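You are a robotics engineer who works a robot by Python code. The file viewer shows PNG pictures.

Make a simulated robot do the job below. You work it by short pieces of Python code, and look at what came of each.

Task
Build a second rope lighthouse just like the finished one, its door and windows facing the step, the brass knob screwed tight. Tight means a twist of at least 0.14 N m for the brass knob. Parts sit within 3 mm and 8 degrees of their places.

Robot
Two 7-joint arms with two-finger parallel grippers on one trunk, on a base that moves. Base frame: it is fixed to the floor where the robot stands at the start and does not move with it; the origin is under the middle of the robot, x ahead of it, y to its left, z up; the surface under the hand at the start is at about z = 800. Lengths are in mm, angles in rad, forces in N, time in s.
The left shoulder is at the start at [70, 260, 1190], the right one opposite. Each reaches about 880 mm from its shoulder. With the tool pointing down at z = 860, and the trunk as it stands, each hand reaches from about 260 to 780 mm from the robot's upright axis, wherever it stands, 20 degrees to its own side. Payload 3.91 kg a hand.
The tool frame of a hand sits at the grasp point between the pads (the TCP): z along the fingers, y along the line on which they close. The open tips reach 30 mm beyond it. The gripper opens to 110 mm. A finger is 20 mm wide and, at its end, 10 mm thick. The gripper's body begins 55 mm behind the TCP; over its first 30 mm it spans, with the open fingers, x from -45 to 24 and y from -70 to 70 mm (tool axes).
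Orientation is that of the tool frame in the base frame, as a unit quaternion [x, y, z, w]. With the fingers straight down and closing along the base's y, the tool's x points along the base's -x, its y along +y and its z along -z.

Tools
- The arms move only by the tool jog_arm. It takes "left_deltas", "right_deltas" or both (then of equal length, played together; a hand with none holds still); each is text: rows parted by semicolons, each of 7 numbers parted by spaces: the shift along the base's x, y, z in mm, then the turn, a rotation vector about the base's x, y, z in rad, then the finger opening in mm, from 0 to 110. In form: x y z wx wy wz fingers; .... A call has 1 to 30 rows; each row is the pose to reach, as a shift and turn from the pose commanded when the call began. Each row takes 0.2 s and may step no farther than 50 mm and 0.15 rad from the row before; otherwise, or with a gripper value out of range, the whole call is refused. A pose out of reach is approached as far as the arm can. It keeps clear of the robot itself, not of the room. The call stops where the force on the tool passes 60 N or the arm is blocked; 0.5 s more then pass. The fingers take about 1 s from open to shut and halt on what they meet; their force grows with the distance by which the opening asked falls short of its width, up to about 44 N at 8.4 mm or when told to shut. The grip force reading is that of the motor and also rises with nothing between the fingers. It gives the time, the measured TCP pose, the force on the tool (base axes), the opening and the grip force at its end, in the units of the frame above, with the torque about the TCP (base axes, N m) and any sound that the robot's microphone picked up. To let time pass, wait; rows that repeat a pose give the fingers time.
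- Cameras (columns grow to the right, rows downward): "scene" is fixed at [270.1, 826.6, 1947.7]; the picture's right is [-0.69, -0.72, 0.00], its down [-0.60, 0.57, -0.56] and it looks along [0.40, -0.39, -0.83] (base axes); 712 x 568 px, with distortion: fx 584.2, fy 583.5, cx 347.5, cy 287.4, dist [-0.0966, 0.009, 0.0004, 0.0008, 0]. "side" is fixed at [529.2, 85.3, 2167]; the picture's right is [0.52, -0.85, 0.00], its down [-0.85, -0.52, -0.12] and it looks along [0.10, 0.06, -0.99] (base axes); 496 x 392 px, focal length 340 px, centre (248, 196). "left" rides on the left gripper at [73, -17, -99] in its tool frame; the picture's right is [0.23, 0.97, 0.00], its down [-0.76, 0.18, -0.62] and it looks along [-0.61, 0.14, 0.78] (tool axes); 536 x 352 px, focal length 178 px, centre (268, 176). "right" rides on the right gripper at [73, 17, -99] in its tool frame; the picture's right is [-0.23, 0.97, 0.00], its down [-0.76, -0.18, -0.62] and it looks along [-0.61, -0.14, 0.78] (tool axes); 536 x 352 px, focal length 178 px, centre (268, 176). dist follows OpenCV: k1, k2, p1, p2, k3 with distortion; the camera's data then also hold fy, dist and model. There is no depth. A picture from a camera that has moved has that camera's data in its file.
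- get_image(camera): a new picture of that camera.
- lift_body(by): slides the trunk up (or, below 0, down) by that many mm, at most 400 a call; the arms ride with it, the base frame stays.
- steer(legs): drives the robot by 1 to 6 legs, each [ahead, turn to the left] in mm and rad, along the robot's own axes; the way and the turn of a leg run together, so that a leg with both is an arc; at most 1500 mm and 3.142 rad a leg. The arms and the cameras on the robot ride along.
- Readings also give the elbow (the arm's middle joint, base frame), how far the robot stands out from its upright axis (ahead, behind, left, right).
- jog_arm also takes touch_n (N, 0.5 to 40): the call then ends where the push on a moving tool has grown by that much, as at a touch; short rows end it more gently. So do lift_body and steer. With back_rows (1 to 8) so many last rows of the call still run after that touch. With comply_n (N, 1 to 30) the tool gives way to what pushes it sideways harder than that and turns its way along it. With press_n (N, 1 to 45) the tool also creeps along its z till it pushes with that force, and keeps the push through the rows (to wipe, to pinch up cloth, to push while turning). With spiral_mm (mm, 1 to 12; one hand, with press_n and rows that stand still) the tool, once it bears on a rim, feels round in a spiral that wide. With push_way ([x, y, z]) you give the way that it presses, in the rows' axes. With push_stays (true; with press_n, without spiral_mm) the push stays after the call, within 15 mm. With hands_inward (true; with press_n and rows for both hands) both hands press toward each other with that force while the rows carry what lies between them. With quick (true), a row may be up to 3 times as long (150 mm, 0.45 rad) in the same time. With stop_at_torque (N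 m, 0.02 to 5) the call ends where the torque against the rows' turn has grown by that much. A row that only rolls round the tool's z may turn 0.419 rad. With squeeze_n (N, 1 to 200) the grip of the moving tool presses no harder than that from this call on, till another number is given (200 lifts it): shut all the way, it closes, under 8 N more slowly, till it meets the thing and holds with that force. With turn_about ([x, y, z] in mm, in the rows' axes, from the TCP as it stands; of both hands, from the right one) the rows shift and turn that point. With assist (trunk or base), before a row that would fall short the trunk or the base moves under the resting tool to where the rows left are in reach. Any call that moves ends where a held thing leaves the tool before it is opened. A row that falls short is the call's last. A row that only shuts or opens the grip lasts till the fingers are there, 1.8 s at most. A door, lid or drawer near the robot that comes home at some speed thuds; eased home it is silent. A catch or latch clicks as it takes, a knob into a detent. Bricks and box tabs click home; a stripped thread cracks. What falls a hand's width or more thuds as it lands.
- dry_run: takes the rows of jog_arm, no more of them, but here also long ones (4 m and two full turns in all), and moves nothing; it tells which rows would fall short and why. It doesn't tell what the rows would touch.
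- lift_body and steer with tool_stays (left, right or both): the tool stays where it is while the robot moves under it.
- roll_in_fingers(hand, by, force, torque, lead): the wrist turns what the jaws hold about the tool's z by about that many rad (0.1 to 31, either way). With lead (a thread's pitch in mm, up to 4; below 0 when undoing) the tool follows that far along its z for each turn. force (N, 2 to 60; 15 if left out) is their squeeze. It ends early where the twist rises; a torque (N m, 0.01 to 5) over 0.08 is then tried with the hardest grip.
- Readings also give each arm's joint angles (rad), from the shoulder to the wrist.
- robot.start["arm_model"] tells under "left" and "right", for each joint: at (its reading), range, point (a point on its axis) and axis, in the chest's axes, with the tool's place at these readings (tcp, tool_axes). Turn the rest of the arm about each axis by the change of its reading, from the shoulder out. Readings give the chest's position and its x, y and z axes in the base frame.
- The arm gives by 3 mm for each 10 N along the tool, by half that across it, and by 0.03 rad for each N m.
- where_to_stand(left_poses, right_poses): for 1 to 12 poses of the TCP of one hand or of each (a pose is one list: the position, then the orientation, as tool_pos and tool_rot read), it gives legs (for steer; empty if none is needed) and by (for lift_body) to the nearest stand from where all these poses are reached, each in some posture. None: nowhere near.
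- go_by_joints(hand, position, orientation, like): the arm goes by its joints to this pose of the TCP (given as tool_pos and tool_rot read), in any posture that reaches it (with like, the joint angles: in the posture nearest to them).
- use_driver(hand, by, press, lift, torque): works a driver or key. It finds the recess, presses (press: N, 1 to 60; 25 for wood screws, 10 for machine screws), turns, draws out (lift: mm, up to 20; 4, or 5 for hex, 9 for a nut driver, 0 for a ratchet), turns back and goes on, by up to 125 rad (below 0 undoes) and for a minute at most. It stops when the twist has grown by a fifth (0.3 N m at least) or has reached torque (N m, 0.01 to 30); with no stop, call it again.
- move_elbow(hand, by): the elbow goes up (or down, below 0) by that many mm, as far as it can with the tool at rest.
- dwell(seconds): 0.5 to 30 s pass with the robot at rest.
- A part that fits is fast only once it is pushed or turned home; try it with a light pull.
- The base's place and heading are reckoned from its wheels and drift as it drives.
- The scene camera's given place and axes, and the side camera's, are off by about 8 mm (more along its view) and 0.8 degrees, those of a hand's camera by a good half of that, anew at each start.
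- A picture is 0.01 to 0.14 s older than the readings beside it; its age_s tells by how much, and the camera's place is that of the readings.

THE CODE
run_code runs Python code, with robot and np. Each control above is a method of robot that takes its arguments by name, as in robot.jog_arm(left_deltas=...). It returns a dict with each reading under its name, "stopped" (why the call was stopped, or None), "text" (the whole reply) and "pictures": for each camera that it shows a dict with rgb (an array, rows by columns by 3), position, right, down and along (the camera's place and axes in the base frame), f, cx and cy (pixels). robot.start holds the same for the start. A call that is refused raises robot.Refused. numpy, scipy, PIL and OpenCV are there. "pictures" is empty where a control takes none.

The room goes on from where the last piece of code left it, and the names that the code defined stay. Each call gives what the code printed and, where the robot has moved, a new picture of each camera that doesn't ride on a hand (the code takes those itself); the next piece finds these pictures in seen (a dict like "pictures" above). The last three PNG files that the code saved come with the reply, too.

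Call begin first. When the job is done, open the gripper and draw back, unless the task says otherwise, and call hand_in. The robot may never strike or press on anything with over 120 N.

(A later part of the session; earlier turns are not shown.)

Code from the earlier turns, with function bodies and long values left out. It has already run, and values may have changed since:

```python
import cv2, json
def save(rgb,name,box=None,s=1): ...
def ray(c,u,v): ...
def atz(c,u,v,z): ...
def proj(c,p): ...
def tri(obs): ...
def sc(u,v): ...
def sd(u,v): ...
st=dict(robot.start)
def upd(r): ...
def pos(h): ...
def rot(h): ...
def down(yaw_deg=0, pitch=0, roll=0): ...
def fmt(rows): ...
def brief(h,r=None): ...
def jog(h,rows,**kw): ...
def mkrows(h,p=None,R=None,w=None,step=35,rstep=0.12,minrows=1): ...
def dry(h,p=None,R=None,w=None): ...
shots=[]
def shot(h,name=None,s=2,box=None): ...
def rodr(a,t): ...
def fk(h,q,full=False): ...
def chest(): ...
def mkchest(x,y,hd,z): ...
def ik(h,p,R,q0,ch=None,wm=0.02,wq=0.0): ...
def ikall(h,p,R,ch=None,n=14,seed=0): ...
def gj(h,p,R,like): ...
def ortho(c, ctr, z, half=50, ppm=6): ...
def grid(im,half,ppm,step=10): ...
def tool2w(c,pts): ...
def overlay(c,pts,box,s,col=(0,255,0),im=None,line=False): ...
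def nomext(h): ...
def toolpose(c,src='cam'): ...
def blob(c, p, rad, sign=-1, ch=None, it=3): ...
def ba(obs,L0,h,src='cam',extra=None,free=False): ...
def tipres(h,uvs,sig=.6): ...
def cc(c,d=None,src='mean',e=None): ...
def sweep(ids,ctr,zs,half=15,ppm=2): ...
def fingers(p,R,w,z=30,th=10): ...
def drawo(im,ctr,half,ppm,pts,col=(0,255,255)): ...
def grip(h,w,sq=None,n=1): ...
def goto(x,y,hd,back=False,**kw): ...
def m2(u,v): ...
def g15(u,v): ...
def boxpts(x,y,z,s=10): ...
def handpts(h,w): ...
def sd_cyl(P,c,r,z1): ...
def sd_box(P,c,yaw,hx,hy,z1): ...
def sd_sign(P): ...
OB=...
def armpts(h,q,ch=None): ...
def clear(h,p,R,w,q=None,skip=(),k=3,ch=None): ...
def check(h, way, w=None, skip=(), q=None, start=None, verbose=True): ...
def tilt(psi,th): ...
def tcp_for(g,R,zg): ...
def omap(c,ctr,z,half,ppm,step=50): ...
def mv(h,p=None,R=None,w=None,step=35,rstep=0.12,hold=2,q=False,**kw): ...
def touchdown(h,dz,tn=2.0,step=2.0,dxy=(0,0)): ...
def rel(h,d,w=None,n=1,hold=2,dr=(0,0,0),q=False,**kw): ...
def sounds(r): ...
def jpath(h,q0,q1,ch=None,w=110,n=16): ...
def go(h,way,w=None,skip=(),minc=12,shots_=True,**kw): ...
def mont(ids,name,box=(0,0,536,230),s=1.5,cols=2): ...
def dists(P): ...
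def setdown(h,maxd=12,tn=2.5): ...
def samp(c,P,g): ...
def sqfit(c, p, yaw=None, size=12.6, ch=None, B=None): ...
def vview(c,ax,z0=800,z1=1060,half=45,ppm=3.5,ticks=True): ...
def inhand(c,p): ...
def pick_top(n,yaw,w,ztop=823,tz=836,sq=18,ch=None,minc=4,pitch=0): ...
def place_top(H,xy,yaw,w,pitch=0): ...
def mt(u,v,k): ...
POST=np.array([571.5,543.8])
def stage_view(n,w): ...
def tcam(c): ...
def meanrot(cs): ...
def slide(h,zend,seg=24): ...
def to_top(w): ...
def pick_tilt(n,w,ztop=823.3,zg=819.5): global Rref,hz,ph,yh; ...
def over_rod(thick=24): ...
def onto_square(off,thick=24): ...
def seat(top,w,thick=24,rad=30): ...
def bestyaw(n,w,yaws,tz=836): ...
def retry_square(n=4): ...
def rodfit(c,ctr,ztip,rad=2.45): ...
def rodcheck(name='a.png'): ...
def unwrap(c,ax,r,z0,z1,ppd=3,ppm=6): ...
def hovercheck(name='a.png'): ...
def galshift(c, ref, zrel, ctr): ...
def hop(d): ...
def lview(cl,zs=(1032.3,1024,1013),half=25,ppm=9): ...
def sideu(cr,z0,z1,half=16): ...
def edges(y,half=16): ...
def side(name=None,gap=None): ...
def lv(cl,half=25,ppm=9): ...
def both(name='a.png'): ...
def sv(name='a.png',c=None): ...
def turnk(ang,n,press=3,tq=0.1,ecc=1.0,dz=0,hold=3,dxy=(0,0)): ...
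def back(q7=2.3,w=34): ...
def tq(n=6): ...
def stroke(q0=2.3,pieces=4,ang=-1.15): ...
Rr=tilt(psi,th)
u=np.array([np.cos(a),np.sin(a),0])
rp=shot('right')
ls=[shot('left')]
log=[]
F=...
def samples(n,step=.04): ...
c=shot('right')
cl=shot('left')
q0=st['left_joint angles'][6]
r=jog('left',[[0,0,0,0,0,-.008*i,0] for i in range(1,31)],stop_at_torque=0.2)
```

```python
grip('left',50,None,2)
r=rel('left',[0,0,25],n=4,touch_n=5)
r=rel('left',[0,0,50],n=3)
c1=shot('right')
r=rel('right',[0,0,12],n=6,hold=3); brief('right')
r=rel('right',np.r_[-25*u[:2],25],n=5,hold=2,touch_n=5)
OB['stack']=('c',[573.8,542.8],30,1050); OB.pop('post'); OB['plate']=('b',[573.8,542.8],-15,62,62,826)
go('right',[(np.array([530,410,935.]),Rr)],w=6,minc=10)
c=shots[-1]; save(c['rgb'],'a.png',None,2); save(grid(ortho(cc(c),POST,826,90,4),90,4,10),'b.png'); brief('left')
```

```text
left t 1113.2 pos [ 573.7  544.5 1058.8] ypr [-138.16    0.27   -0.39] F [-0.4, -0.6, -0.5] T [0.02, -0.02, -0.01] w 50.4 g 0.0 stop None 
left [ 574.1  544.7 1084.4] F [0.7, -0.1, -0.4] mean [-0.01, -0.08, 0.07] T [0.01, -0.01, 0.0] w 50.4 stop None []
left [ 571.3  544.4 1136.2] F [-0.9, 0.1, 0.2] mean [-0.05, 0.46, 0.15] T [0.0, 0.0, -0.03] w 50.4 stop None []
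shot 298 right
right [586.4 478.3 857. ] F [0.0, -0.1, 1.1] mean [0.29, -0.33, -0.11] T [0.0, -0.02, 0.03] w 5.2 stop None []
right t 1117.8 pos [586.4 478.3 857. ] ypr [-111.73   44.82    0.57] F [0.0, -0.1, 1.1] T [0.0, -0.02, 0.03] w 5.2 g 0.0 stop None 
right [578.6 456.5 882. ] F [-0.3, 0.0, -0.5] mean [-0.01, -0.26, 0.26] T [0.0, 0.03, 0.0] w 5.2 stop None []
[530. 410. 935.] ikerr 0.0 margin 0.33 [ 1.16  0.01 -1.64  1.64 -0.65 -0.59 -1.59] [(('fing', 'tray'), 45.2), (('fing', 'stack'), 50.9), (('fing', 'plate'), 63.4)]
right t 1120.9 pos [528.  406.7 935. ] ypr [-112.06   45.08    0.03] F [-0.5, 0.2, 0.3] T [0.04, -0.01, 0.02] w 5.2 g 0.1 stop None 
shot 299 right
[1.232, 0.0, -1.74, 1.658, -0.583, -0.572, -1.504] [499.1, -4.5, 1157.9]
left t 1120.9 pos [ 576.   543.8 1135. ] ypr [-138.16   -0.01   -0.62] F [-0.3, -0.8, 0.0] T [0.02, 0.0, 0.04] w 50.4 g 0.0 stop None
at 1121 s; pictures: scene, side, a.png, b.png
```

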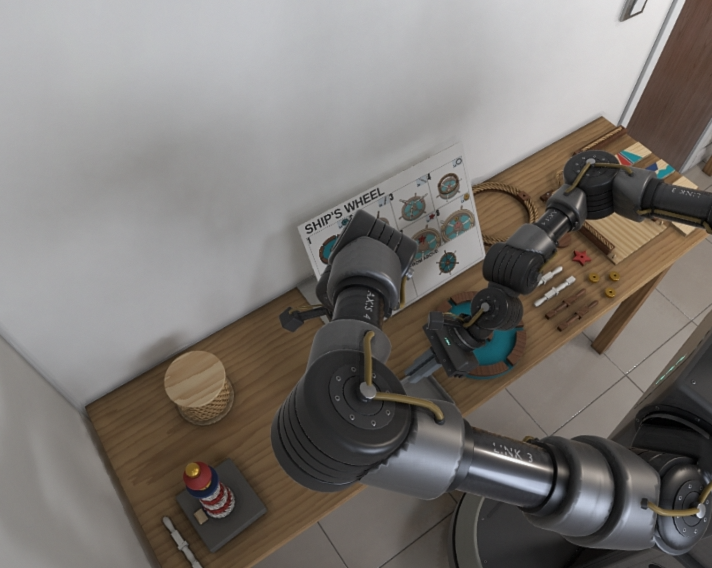

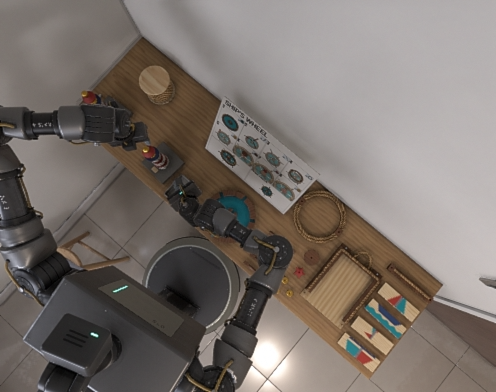

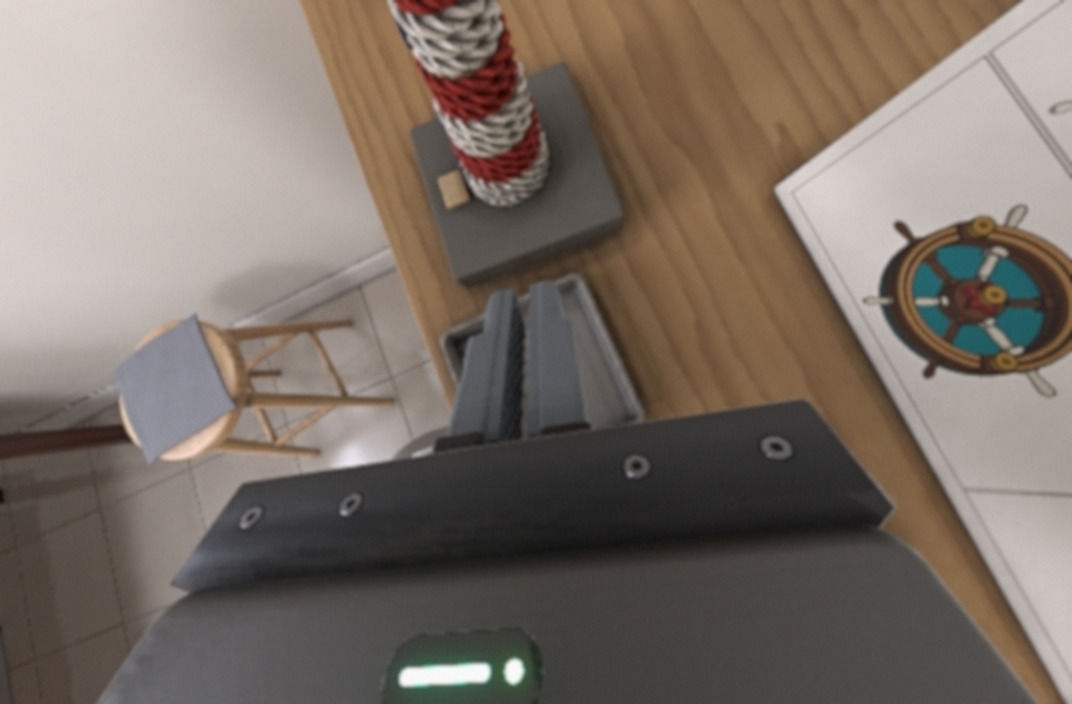

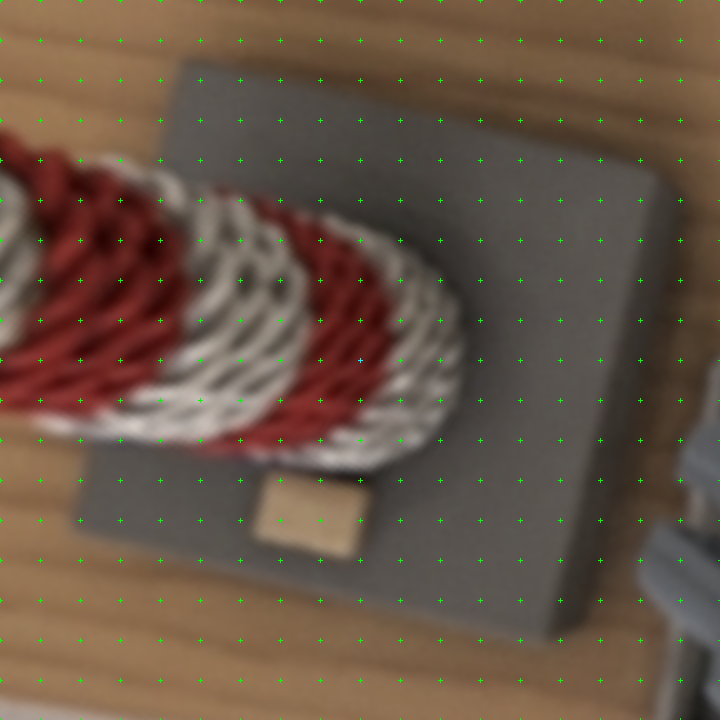

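```python
go('right',[(np.array([520,300,1030.]),tilt(62,40)),(np.array([520,100,1080.]),tilt(50,12))],w=60,shots_=False)
for yaw,pit,p in [(-14,20,[470,568,1030.]),(-14,30,[470,568,1000.]),(-14,10,[470,568,1040.])]:
    print(yaw,pit); check('left',[(np.array([520,556,1135.]),down(-70,0)),(np.array([470,568,1110.]),down(-14,5)),(np.array(p),down(yaw,pit))],w=100)
```

```text
[ 520.  300. 1030.] ikerr 0.0 margin 0.45 [ 1.48  0.19 -1.64  2.06 -0.96 -0.57 -1.  ] [(('fing', 'tray'), 95.2), (('fing', 'jig'), 104.5), (('fing', 'stack'), 110.0)]
[ 520.  100. 1080.] ikerr 0.0 margin 0.30 [ 1.97  0.42 -1.93  2.21 -1.07  0.02 -0.69] [(('fing', 'jig'), 157.8), (('fing', 'tray'), 184.1), (('fing', 'sign'), 201.4)]
right t 1122.6 pos [ 522.2  303.1 1031.7] ypr [-118.01   39.81   -0.23] F [0.0, 0.5, -0.2] T [0.02, -0.02, 0.04] w 59.6 g 0.0 stop None 
right t 1124.6 pos [ 519.3  101.2 1078.8] ypr [-130.16   11.97    0.12] F [-1.2, 0.5, -0.1] T [0.03, 0.0, 0.01] w 59.6 g 0.2 stop None 
[1.873, 0.45, -1.78, 2.217, -1.215, 0.009, -0.686] [484.6, -172.3, 1386.3]
-14 20
[ 520.  556. 1135.] ikerr 0.0 margin 0.23 [ 2.29  0.81 -2.2   2.17 -1.24  0.35  1.63] [(('fing', 'stack'), 54.5), (('body', 'stack'), 139.5), (('wrist', 'stack'), 169.8)]
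[ 470.  568. 1110.] ikerr 0.1 margin 0.09 [ 2.29  0.96 -2.18  2.43 -1.24  0.17  2.74] [(('fing', 'stack'), 50.3), (('body', 'stack'), 123.9), (('wrist', 'stack'), 163.2)]
[ 470.  568. 1030.] ikerr 2.6 margin 0.00 [ 2.22  0.97 -2.57  2.51 -0.86 -0.42  2.62] [(('fing', 'stack'), 69.2), (('body', 'stack'), 70.2), (('wrist', 'stack'), 112.0)]
-14 30
[ 520.  556. 1135.] ikerr 0.0 margin 0.23 [ 2.29  0.81 -2.2   2.17 -1.24  0.35  1.63] [(('fing', 'stack'), 54.5), (('body', 'stack'), 139.5), (('wrist', 'stack'), 169.8)]
[ 470.  568. 1110.] ikerr 0.1 margin 0.09 [ 2.29  0.96 -2.18  2.43 -1.24  0.17  2.74] [(('fing', 'stack'), 50.3), (('body', 'stack'), 123.9), (('wrist', 'stack'), 163.2)]
[ 470.  568. 1000.] ikerr 6.8 margin 0.00 [ 2.05  1.12 -2.57  2.51 -0.68 -0.7   2.36] [(('fing', 'stack'), 65.8), (('body', 'stack'), 67.2), (('wrist', 'stack'), 107.9)]
-14 10
[ 520.  556. 1135.] ikerr 0.0 margin 0.23 [ 2.29  0.81 -2.2   2.17 -1.24  0.35  1.63] [(('fing', 'stack'), 54.5), (('body', 'stack'), 139.5), (('wrist', 'stack'), 169.8)]
[ 470.  568. 1110.] ikerr 0.1 margin 0.09 [ 2.29  0.96 -2.18  2.43 -1.24  0.17  2.74] [(('fing', 'stack'), 50.3), (('body', 'stack'), 123.9), (('wrist', 'stack'), 163.2)]
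[ 470.  568. 1040.] ikerr 0.1 margin 0.06 [ 2.05  1.   -2.18  2.46 -1.18 -0.15  2.72] [(('body', 'stack'), 66.1), (('fing', 'stack'), 73.2), (('wrist', 'stack'), 107.8)]
at 1125 s; pictures: scene, side
```

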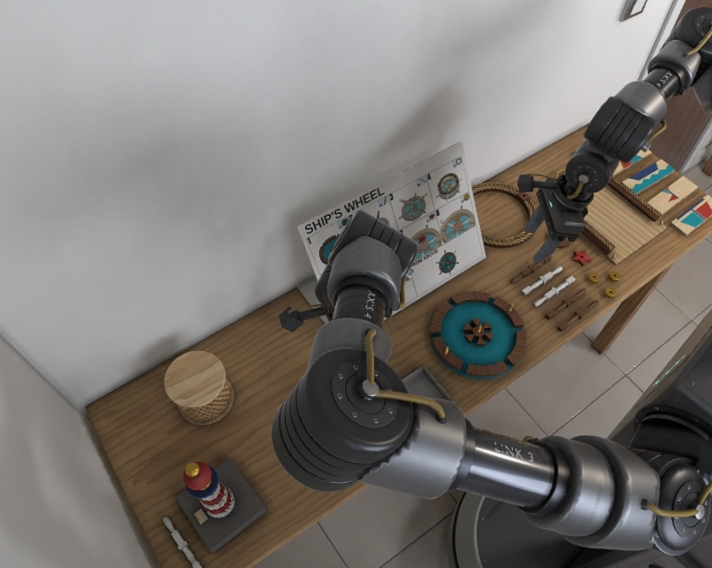

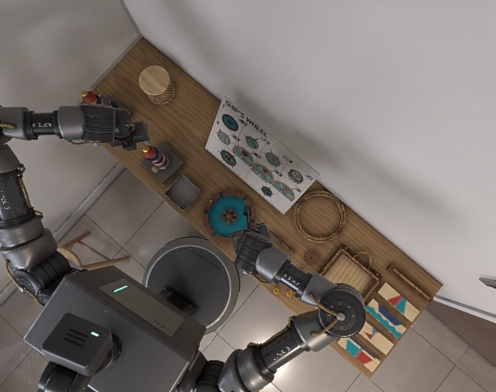

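```python
ids=go('left',[(np.array([525,560,1135.]),down(-75,0)),(np.array([482,578,1110.]),down(-20,5)),(np.array([482,578,1060.]),down(-20,10))],w=100,minc=35)
c=shots[ids[-1]]; save(c['rgb'],'a.png',None,2)
NPc=np.array([573.8,542.8])
save(np.hstack([vview(cc(shots[i]),NPc,800,1060,45,3.5) for i in ids[1:]]),'b.png')
```

```text
[ 525.  560. 1135.] ikerr 0.0 margin 0.22 [ 2.29  0.81 -2.21  2.15 -1.24  0.35  1.52] [(('fing', 'stack'), 54.5), (('body', 'stack'), 139.5), (('wrist', 'stack'), 169.8)]
[ 482.  578. 1110.] ikerr 0.0 margin 0.15 [ 2.27  0.98 -2.18  2.37 -1.25  0.19  2.55] [(('fing', 'stack'), 50.0), (('body', 'stack'), 121.8), (('wrist', 'stack'), 159.9)]
[ 482.  578. 1060.] ikerr 0.1 margin 0.11 [ 2.11  1.04 -2.17  2.41 -1.2  -0.05  2.54] [(('fing', 'stack'), 65.0), (('body', 'stack'), 78.9), (('wrist', 'stack'), 119.2)]
left t 1128.0 pos [ 524.5  557.9 1134.8] ypr [-74.73   0.18  -0.14] F [-0.9, 0.1, 0.1] T [-0.02, 0.02, -0.01] w 99.5 g 0.0 stop None 
shot 300 left
left t 1130.0 pos [ 481.6  579.1 1110.6] ypr [-19.84  -5.07   0.3 ] F [-0.5, 0.1, -1.3] T [0.02, 0.01, 0.01] w 99.5 g 0.0 stop None 
shot 301 left
left t 1131.1 pos [ 481.   576.8 1061.9] ypr [-19.86  -9.85  -0.37] F [0.4, -0.2, -0.6] T [-0.01, 0.02, 0.03] w 99.5 g 0.0 stop None 
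shot 302 left
[2.121, 1.038, -2.185, 2.398, -1.183, -0.049, 2.529] [349.0, 796.9, 1385.6]
at 1131 s; pictures: scene, side, a.png, b.png
```

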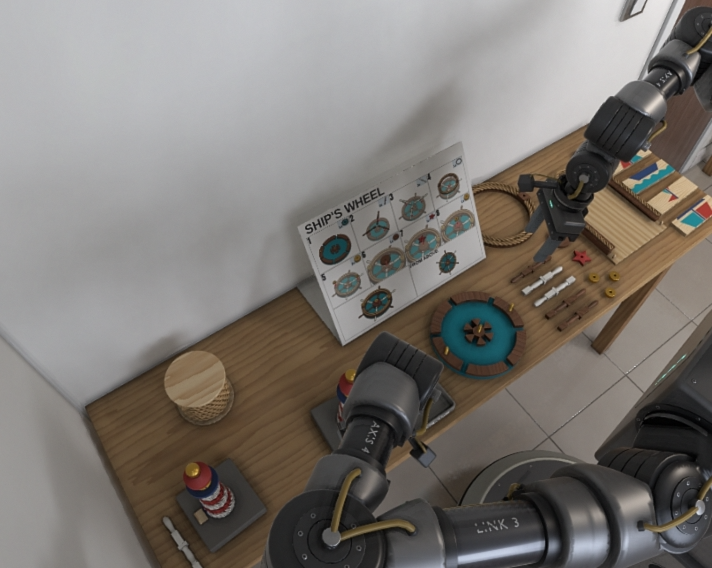

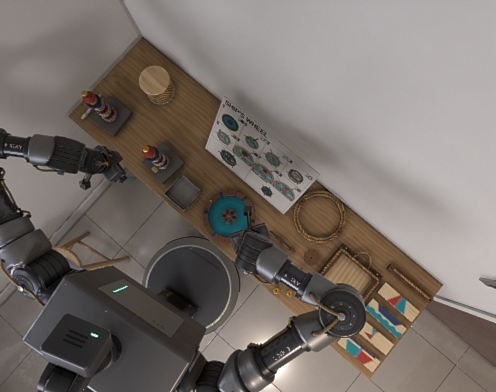

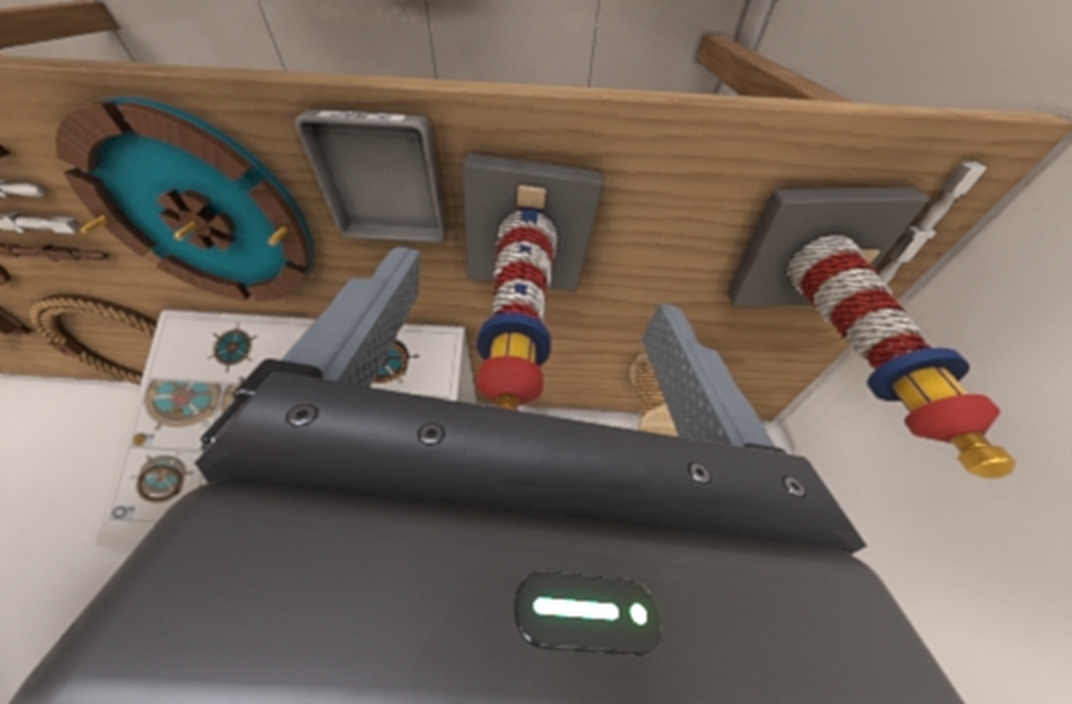

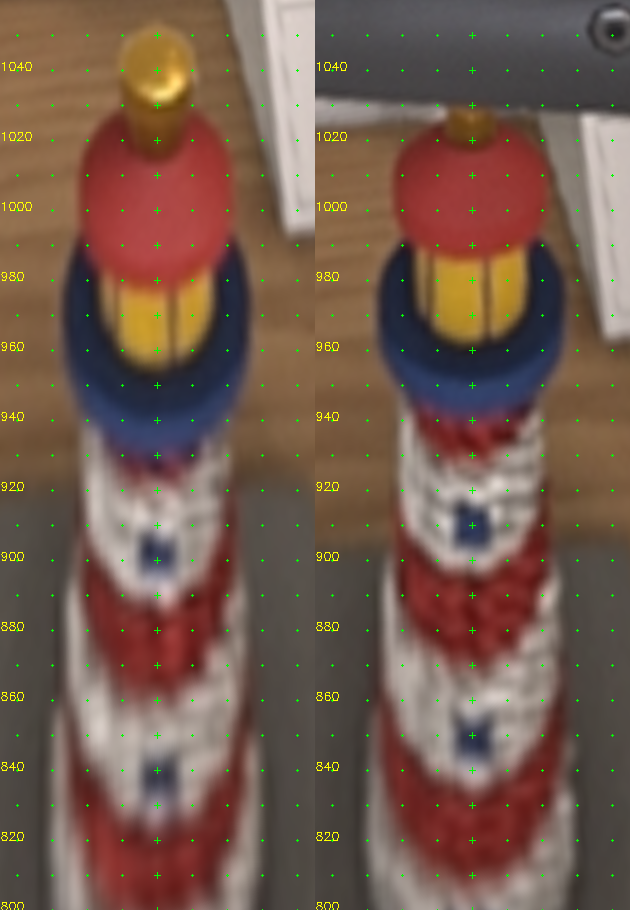

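```python
def un(i,ax,r=15.2,z0=978,z1=1006):
    im=unwrap(cc(shots[i]),ax,r,z0,z1,3,4); cv2.putText(im,str(i),(2,60),0,.6,(255,255,255),1); return im
ims=[un(233,POST),un(265,POST),un(272,POST),un(277,NPc),un(301,NPc),un(302,NPc),un(302,[630,836]),un(233,[630,836])]
save(np.vstack(ims),'a.png')
save(np.hstack([grid(ortho(cc(shots[302]),x,826,90,3),90,3,10) for x in (NPc,[630,836])]),'b.png')
```

```text
at 1131 s; pictures: a.png, b.png
```

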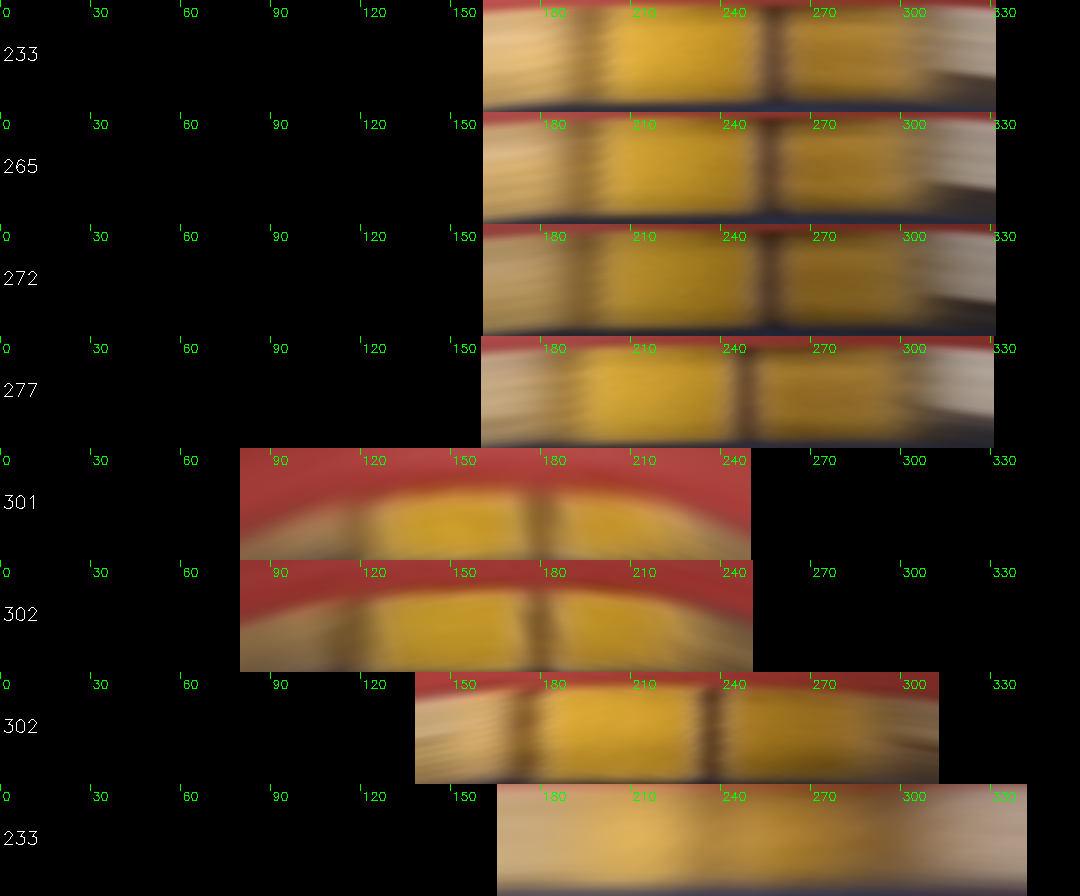

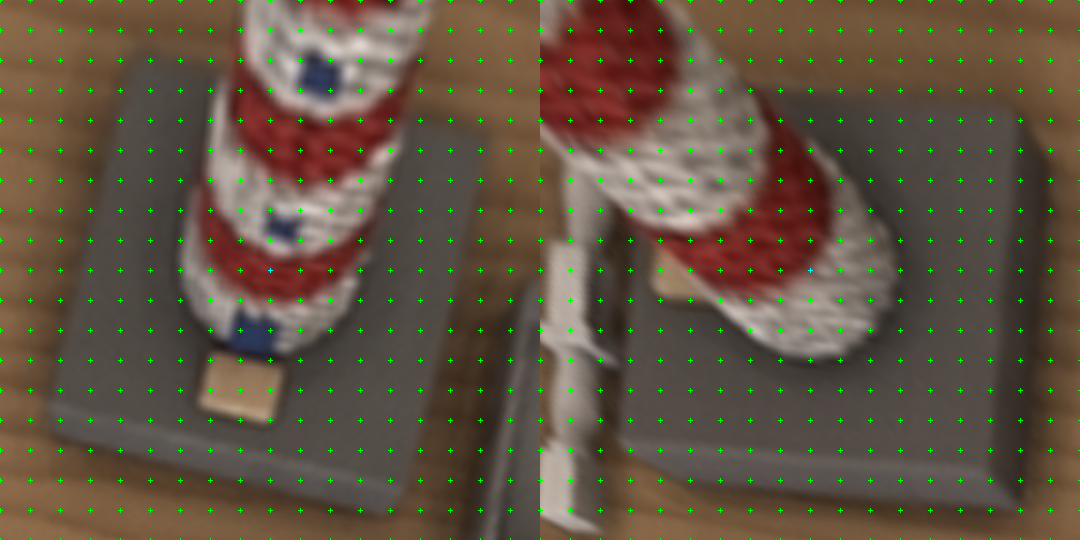

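```python
go('left',[(np.array([482,578,1125.]),down(-25,3)),(np.array([540,555,1135.]),down(-120,0)),(np.r_[NPc,1135],down(-215,0)),(np.r_[NPc,1135],down(-285,0))],w=42,minc=35,shots_=False)
def rpose(psi,backd,z=992.5):
    a=np.radians(psi); u=np.array([np.cos(a),np.sin(a),0]); return np.r_[NPc,z]-backd*u,tilt(psi,90)
way=[(np.array([520,300,1030.]),tilt(55,50)),rpose(55,140,1000),rpose(55,80),rpose(55,20),rpose(63,20),rpose(73,20),rpose(73,90)]
check('right',way,w=50,skip=('stack',))
```

```text
[ 482.  578. 1125.] ikerr 0.0 margin 0.14 [ 2.29  0.96 -2.17  2.33 -1.28  0.26  2.44] [(('fing', 'stack'), 57.9), (('body', 'stack'), 107.1), (('wrist', 'stack'), 145.8)]
[ 540.  555. 1135.] ikerr 0.0 margin 0.20 [ 2.26  0.78 -2.21  2.09 -1.23  0.35  0.7 ] [(('fing', 'stack'), 51.0), (('body', 'stack'), 134.1), (('wrist', 'stack'), 168.4)]
[ 573.8  542.8 1135. ] ikerr 0.0 margin 0.24 [ 2.23  0.7  -2.23  1.95 -1.2   0.38 -1.  ] [(('fing', 'stack'), 55.0), (('body', 'stack'), 140.0), (('wrist', 'stack'), 170.0)]
[ 573.8  542.8 1135. ] ikerr 0.0 margin 0.27 [ 2.23  0.69 -2.24  1.95 -1.19  0.38 -2.22] [(('fing', 'stack'), 55.0), (('body', 'stack'), 140.0), (('wrist', 'stack'), 170.0)]
left t 1132.2 pos [ 482.   579.3 1122.9] ypr [-25.07  -3.17   0.  ] F [-0.1, 0.9, 0.2] T [-0.01, -0.03, -0.01] w 42.2 g 0.1 stop None 
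left t 1135.5 pos [ 541.   553.8 1135.6] ypr [-120.51   -0.06    0.1 ] F [-0.3, -0.5, 0.1] T [-0.02, 0.02, -0.02] w 42.2 g 0.1 stop None 
left t 1139.0 pos [ 574.3  543.5 1134.4] ypr [145.31  -0.18  -0.18] F [0.2, 0.3, -1.4] T [0.01, -0.03, -0.01] w 42.2 g 0.1 stop None 
left t 1141.6 pos [ 574.   543.1 1134.9] ypr [75.05  0.18  0.14] F [0.5, -0.6, -1.2] T [0.02, 0.0, 0.04] w 42.2 g 0.0 stop None 
[2.234, 0.695, -2.229, 1.957, -1.197, 0.386, -2.222] [407.4, 708.8, 1463.6]
[ 520.  300. 1030.] ikerr 0.0 margin 0.27 [ 1.43  0.23 -1.73  2.14 -0.75 -0.83 -1.03] [(('fing', 'jig'), 153.1), (('fing', 'tray'), 169.5), (('body', 'jig'), 180.9)]
[ 493.5   428.12 1000.  ] ikerr 0.1 margin 0.40 [ 0.74  0.05 -1.8   1.75  0.73 -0.48 -2.59] [(('arm', 'jig'), 80.9), (('body', 'jig'), 105.7), (('wrist', 'jig'), 106.0)]
[527.91 477.27 992.5 ] ikerr 0.0 margin 0.33 [ 0.77 -0.07 -1.76  1.52  0.64 -0.42 -2.46] [(('arm', 'jig'), 67.5), (('wrist', 'jig'), 98.7), (('body', 'jig'), 103.7)]
[562.33 526.42 992.5 ] ikerr 0.0 margin 0.19 [ 0.81 -0.21 -1.72  1.26  0.55 -0.35 -2.34] [(('arm', 'jig'), 68.3), (('arm', 'tray'), 92.5), (('wrist', 'tray'), 97.5)]
[564.72 524.98 992.5 ] ikerr 0.0 margin 0.23 [ 0.86 -0.17 -1.71  1.25  0.42 -0.22 -2.24] [(('arm', 'jig'), 71.2), (('wrist', 'jig'), 95.6), (('wrist', 'tray'), 97.5)]
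[567.95 523.67 992.5 ] ikerr 0.0 margin 0.26 [ 0.92 -0.14 -1.7   1.2   0.29 -0.01 -2.15] [(('arm', 'jig'), 80.0), (('wrist', 'jig'), 87.4), (('wrist', 'tray'), 97.9)]
[547.49 456.73 992.5 ] ikerr 0.0 margin 0.36 [ 0.9   0.05 -1.7   1.48  0.31 -0.08 -2.22] [(('arm', 'jig'), 76.6), (('wrist', 'jig'), 82.5), (('body', 'jig'), 98.1)]
at 1142 s; pictures: scene, side
```

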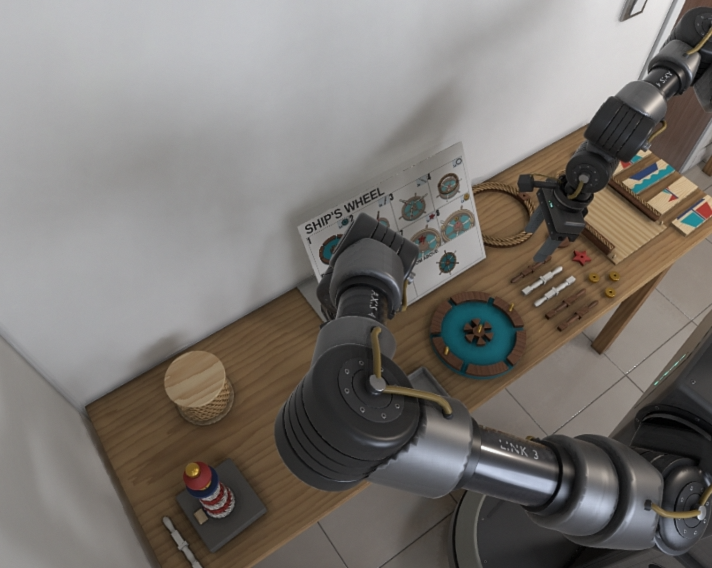

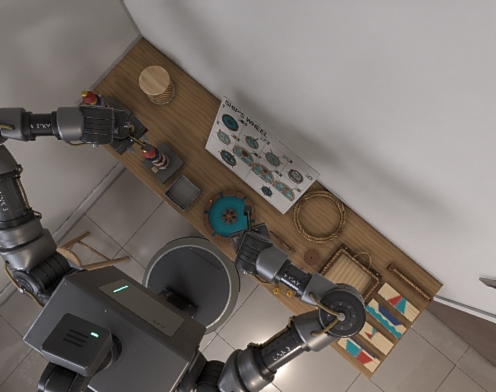

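```python
go('right',[(np.array([520,300,1030.]),tilt(60,50)),rpose(60,140,1000),rpose(60,75)],w=70,shots_=False,minc=12)
r=rel('right',[0,0,0],hold=3)
def rchk(name='a.png'):
    c=shot('right'); cw=cc(c); print('tp',cw['tp'],'fingers axis meets',cw['tp']+cw['tR'].apply([0,0,np.linalg.norm(NPc-cw['tp'][:2])]))
    a=vview(cw,NPc,950,1055,45,6); b=cv2.resize(c['rgb'][10:220,170:350],(540,630),interpolation=cv2.INTER_CUBIC)
    save(np.hstack([a,b]),name); return c
c=rchk(); brief('left')
```

```text
[ 520.  300. 1030.] ikerr 0.0 margin 0.28 [ 1.4   0.28 -1.69  2.13 -0.7  -0.74 -1.19] [(('fing', 'jig'), 153.1), (('fing', 'tray'), 169.3), (('fing', 'stack'), 179.4)]
[ 503.8   421.56 1000.  ] ikerr 0.1 margin 0.42 [ 0.75  0.11 -1.71  1.75  0.55 -0.39 -2.51] [(('arm', 'jig'), 73.9), (('fing', 'stack'), 84.5), (('wrist', 'jig'), 95.9)]
[536.3  477.85 992.5 ] ikerr 0.0 margin 0.36 [ 0.8  -0.04 -1.71  1.5   0.5  -0.33 -2.39] [(('fing', 'stack'), 25.8), (('arm', 'jig'), 65.0), (('wrist', 'jig'), 90.4)]
right t 1143.6 pos [ 518.7  298.9 1029.3] ypr [-119.94   50.01   -0.05] F [0.2, -0.2, 0.5] T [-0.02, 0.0, -0.04] w 69.8 g 0.0 stop None 
right t 1145.4 pos [ 503.8  423.1 1000.2] ypr [164.99  89.89 -74.99] F [-0.3, 0.5, -0.2] T [0.01, -0.01, 0.02] w 69.8 g 0.1 stop None 
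right t 1146.9 pos [537.3 477.6 992.5] ypr [-176.48   89.82  -56.65] F [-0.4, 0.2, -0.4] T [0.01, 0.0, -0.01] w 69.8 g 0.0 stop None 
[0.801, -0.037, -1.693, 1.518, 0.487, -0.346, -2.395] [409.5, 12.6, 1019.7]
right [537.2 477.5 992.5] F [-0.2, -0.2, 0.4] mean [-0.09, 0.19, -0.08] T [0.0, 0.01, 0.0] w 69.8 stop None []
shot 303 right
tp [537.17 477.64 993.57] fingers axis meets [574.4  542.46 993.47]
left t 1147.7 pos [ 573.3  543.2 1135.3] ypr [75.14  0.18  0.14] F [-0.6, 1.1, -0.3] T [0.02, 0.01, 0.0] w 42.2 g 0.0 stop None
at 1148 s; pictures: scene, side, a.png
```

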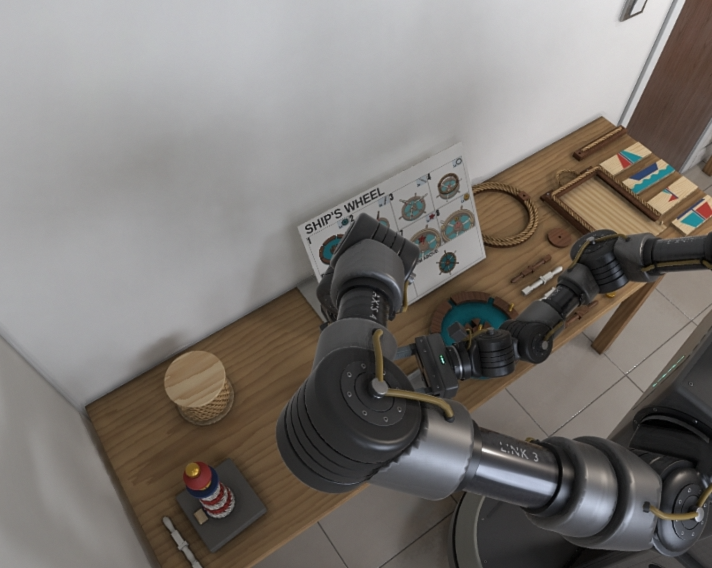

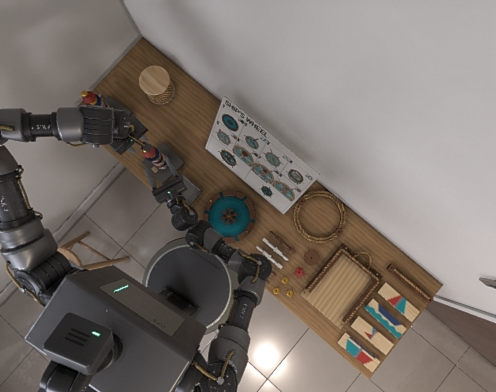

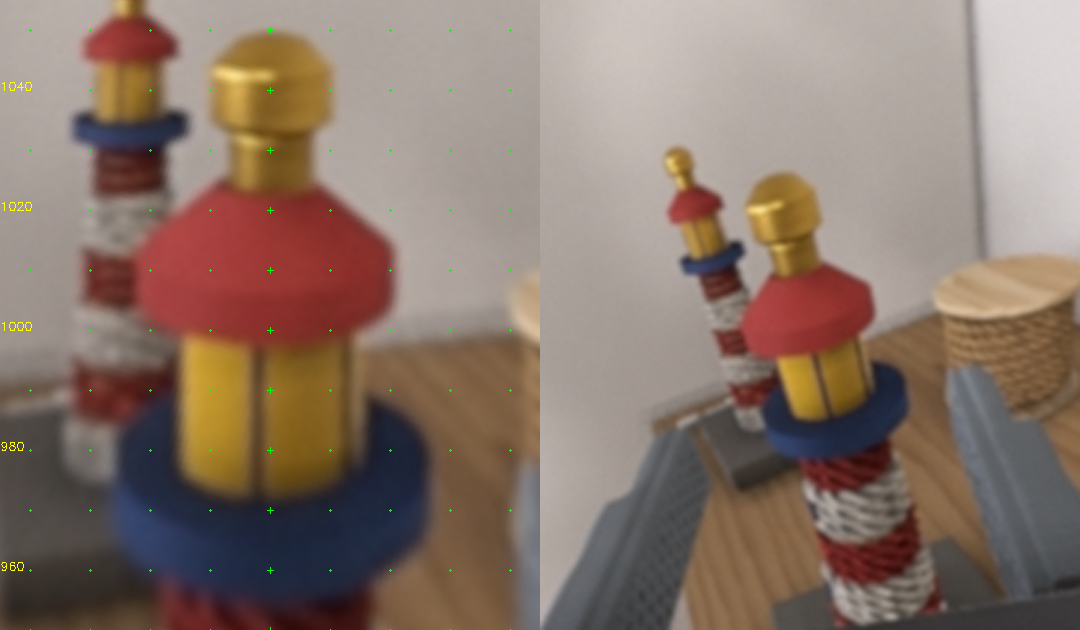

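```python
u=np.array([np.cos(np.radians(60)),np.sin(np.radians(60)),0])
r=rel('right',55*u+[-.4,.25,-.3],n=11,hold=3,touch_n=3)
c=rchk('b.png')
r=jog('right',[[0,0,0,0,0,0,w] for w in (62,56,50,45,40,37,37)],touch_n=2.5,squeeze_n=18); brief('right',r)
r=rel('right',[0,0,0],hold=3); c=rchk()
```

```text
right [564.3 525.  992.4] F [-0.2, -0.3, 0.0] mean [-0.24, -0.03, 0.33] T [0.0, 0.0, 0.05] w 69.8 stop None []
shot 304 right
tp [564.29 525.7  992.61] fingers axis meets [573.99 542.69 992.59]
right t 1153.2 pos [564.6 525.  992.7] ypr [-78.44  89.74  41.57] F [0.0, 0.0, 0.0] T [0.01, 0.03, -0.02] w 38.0 g 0.0 stop None 
right [564.7 524.9 992.6] F [0.7, -0.4, 0.4] mean [-0.14, 0.07, 0.19] T [0.03, -0.02, 0.01] w 38.0 stop None []
shot 305 right
tp [564.71 525.76 992.99] fingers axis meets [574.31 542.52 992.92]
at 1154 s; pictures: scene, side, b.png, a.png
```

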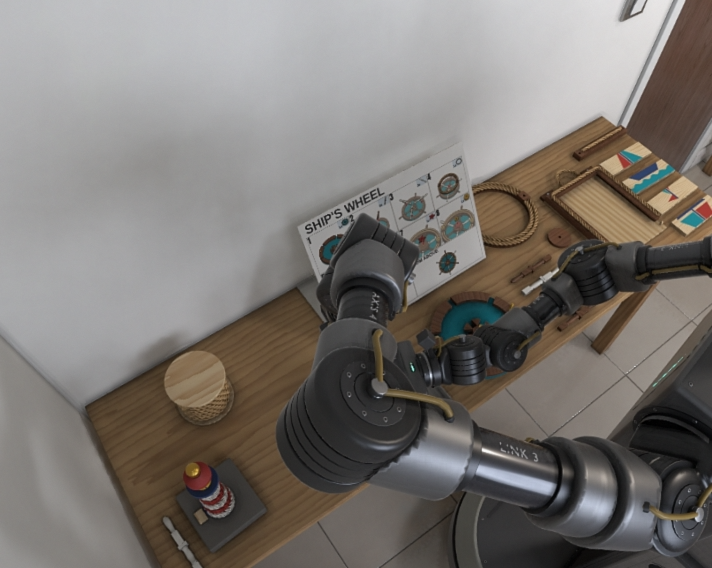

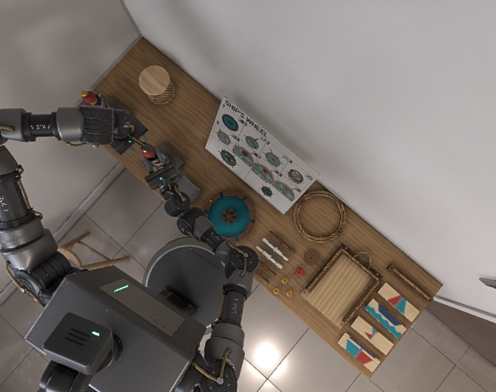

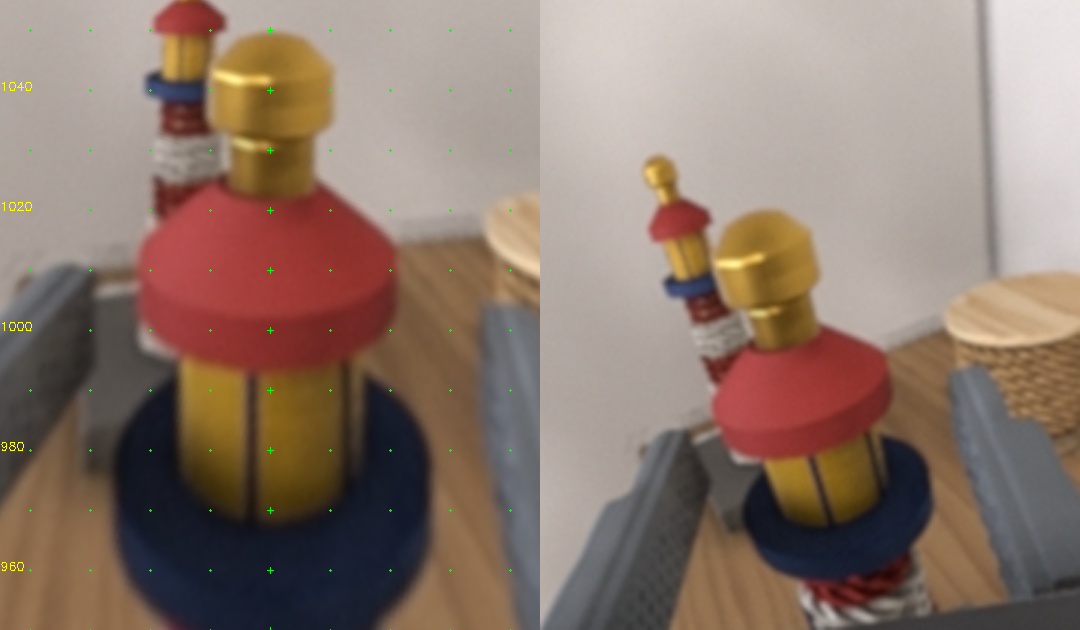

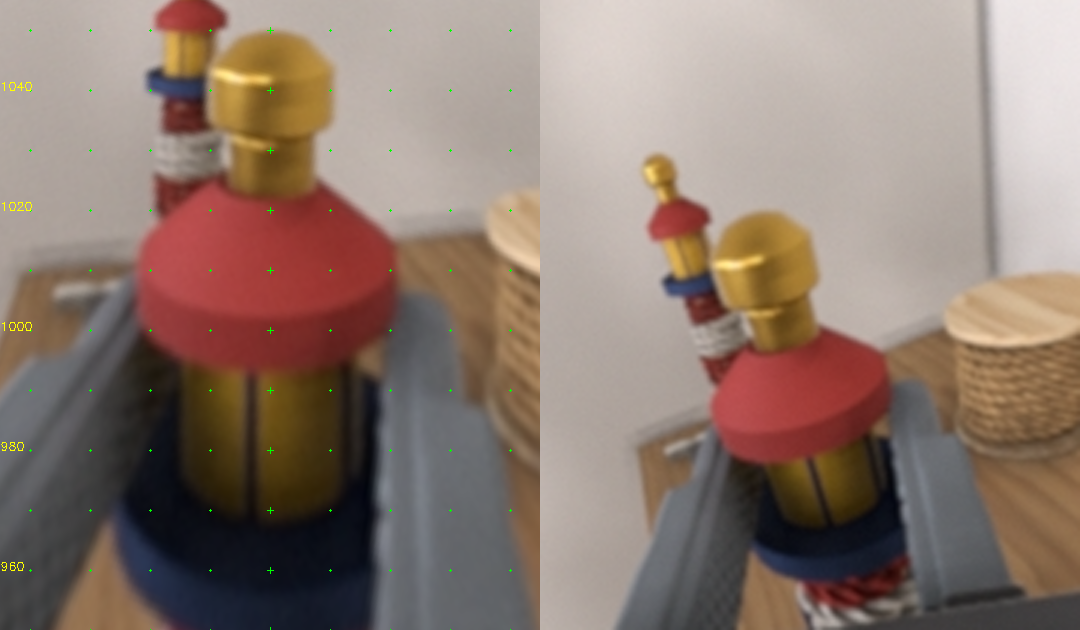

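```python
p=pos('left'); d=np.r_[NPc,1059.5]-p
r=rel('left',[d[0],d[1],d[2]+30],n=6,hold=2,touch_n=4); brief('right'); print(r['text'] if 'short' in r['text'] or 'reach' in r['text'] else '')
p=pos('left'); d=np.r_[NPc,1059.5]-p
r=rel('left',[d[0]*.5,d[1]*.5,d[2]],n=8,hold=3,touch_n=4); brief('right'); print(r['text'] if 'short' in r['text'] or 'reach' in r['text'] else '')
cl=shot('left'); cw=cc(cl); Rref=cw['tR']; print(cw['tp'],st['left_joint angles'])
save(np.hstack([grid(ortho(tcam(cl),[0,0],1043.5-cw['tp'][2],22,8),22,8,5),cl['rgb']]),'b.png')
grip('right',0,18,2); r=rel('right',[0,0,0],hold=3)
c=rchk()
```

```text
left [ 573.3  543.3 1089. ] F [-0.8, -0.3, 1.1] mean [0.13, -0.04, 0.1] T [0.04, -0.03, -0.03] w 42.2 stop None []
right t 1156.5 pos [564.6 525.  992.6] ypr [-78.33  89.74  41.46] F [0.0, -0.6, -0.2] T [0.01, -0.03, 0.03] w 38.0 g 0.1 stop None 

left [ 572.9  542.4 1059.7] F [-0.2, 0.0, 0.2] mean [0.01, 0.04, 0.47] T [-0.01, 0.01, -0.01] w 42.2 stop None []
right t 1158.9 pos [564.6 525.  992.6] ypr [-59.95  89.84  59.95] F [0.4, -0.3, 0.8] T [-0.01, 0.02, -0.05] w 38.0 g 0.1 stop None 

shot 306 left
[ 573.17  541.82 1058.68] [2.049, 0.717, -2.192, 1.957, -1.168, 0.225, -2.213]
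right t 1160.1 pos [564.4 525.4 992.3] ypr [ 30.14  89.92 149.86] F [-0.3, 1.9, 0.5] T [-0.03, 0.07, 0.02] w 30.1 g 15.2 stop None 
right [564.4 525.4 992.3] F [-0.7, 1.9, -0.9] mean [-0.4, 2.37, -0.08] T [-0.03, 0.04, 0.01] w 30.1 stop None []
shot 307 right
tp [564.45 526.32 992.73] fingers axis meets [573.86 542.77 992.76]
at 1161 s; pictures: scene, side, b.png, a.png
```

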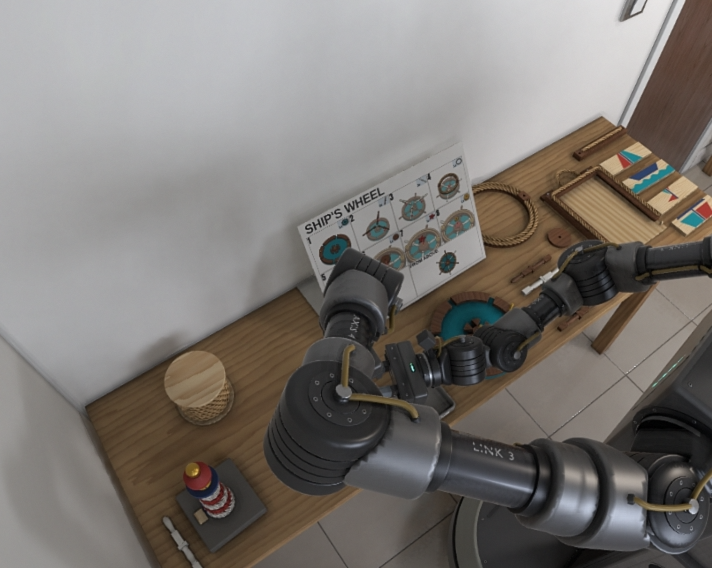

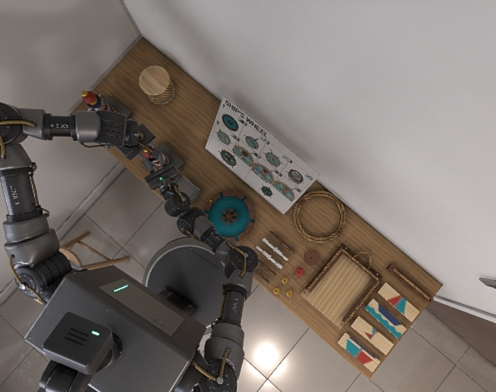

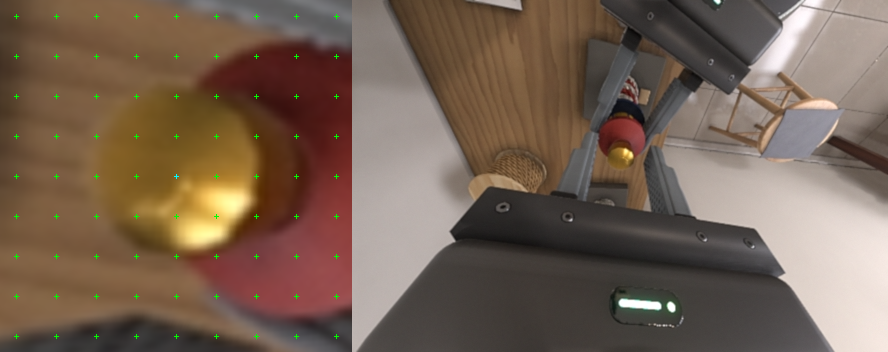

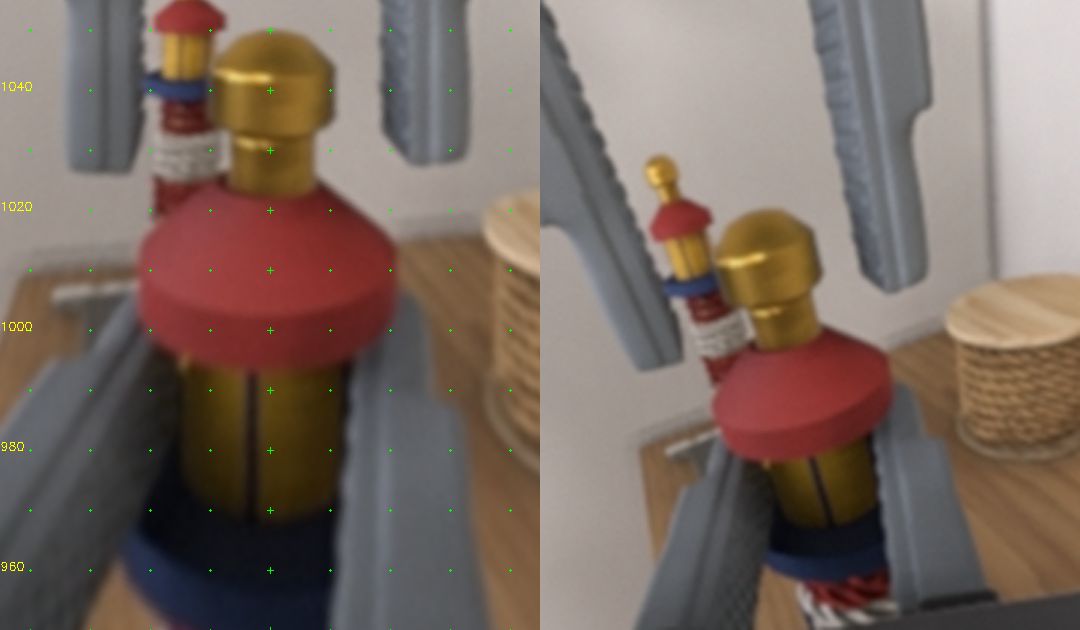

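```python
grip('right',0,26,2)
r=rel('left',[.6,.4,0],hold=3)
grip('left',0,200,2); r=rel('left',[0,0,0],hold=3); F=np.array(r['left_mean force'])
l0=shot('left')
for k in range(4):
    r=turnk(1.1,8,ecc=0,press=None,tq=0.4,hold=0,dxy=F[:2]*.12,dz=.14)
    r2=rel('left',[0,0,0],hold=3); F=np.array(r2['left_mean force']); print('   right',r2['right_mean force'],r2['right_wrist_torque'])
    if r['stopped'] or np.hypot(*F[:2])>10: break
l1=shot('left'); c=rchk()
save(np.hstack([grid(ortho(cc(x),NPc,826,90,3),90,3,10) for x in (l0,l1)]),'b.png')
```

```text
right t 1161.5 pos [564.4 525.4 992.3] ypr [-15.01  89.66 105.01] F [-0.6, 2.5, -0.3] T [-0.1, 0.05, 0.19] w 29.8 g 25.3 stop None 
left [ 573.3  542.2 1060. ] F [0.1, 0.0, 0.0] mean [-0.04, 0.23, -0.15] T [0.02, 0.01, 0.02] w 42.2 stop None []
left t 1164.0 pos [ 574.1  541.8 1058.6] ypr [75.14  0.32 -0.04] F [0.9, -0.7, 0.4] T [0.05, -0.08, -0.02] w 20.5 g 43.8 stop None 
left [ 574.1  541.8 1058.6] F [1.1, -0.5, 0.4] mean [1.09, -0.25, -0.08] T [-0.01, -0.03, 0.02] w 20.5 stop None []
shot 308 left
[ 575.9  541.3 1059.3] q7 -1.127 mean None T [-0.03, -0.01, -0.11] w 20.5 stop None []
left [ 576.   541.7 1059.2] F [2.4, 3.6, 2.3] mean [2.98, 2.78, 1.0] T [0.04, -0.05, -0.07] w 20.5 stop None []
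   right [-1.17, -0.39, 0.64] [-0.03, 0.04, 0.1]
[ 576.3  543.8 1059.9] q7 -0.031 mean None T [0.15, -0.24, -0.07] w 20.5 stop None []
left [ 576.3  543.9 1059.9] F [4.0, 2.6, 0.3] mean [3.68, 3.06, 0.09] T [0.12, -0.16, -0.02] w 20.5 stop None []
   right [-1.46, -0.23, 2.69] [0.03, -0.01, 0.03]
[ 574.7  543.4 1059.8] q7 1.068 mean None T [-0.06, -0.01, -0.08] w 20.5 stop None []
left [ 574.7  543.3 1059.8] F [-1.5, 4.6, 0.4] mean [-1.86, 4.97, 1.08] T [-0.03, -0.08, 0.0] w 20.5 stop None []
   right [0.88, -1.36, 1.51] [0.05, 0.05, -0.04]
[ 572.3  543.4 1060.7] q7 2.161 mean None T [-0.01, -0.09, -0.05] w 20.5 stop None []
left [ 572.3  543.4 1060.7] F [-4.7, 0.1, 0.5] mean [-4.04, 0.53, -0.1] T [0.04, -0.06, -0.02] w 20.5 stop None []
   right [2.04, 0.58, 0.74] [0.02, 0.09, -0.03]
shot 309 left
shot 310 right
tp [564.64 526.06 993.24] fingers axis meets [574.2  542.57 993.22]
at 1177 s; pictures: scene, side, a.png, b.png
```

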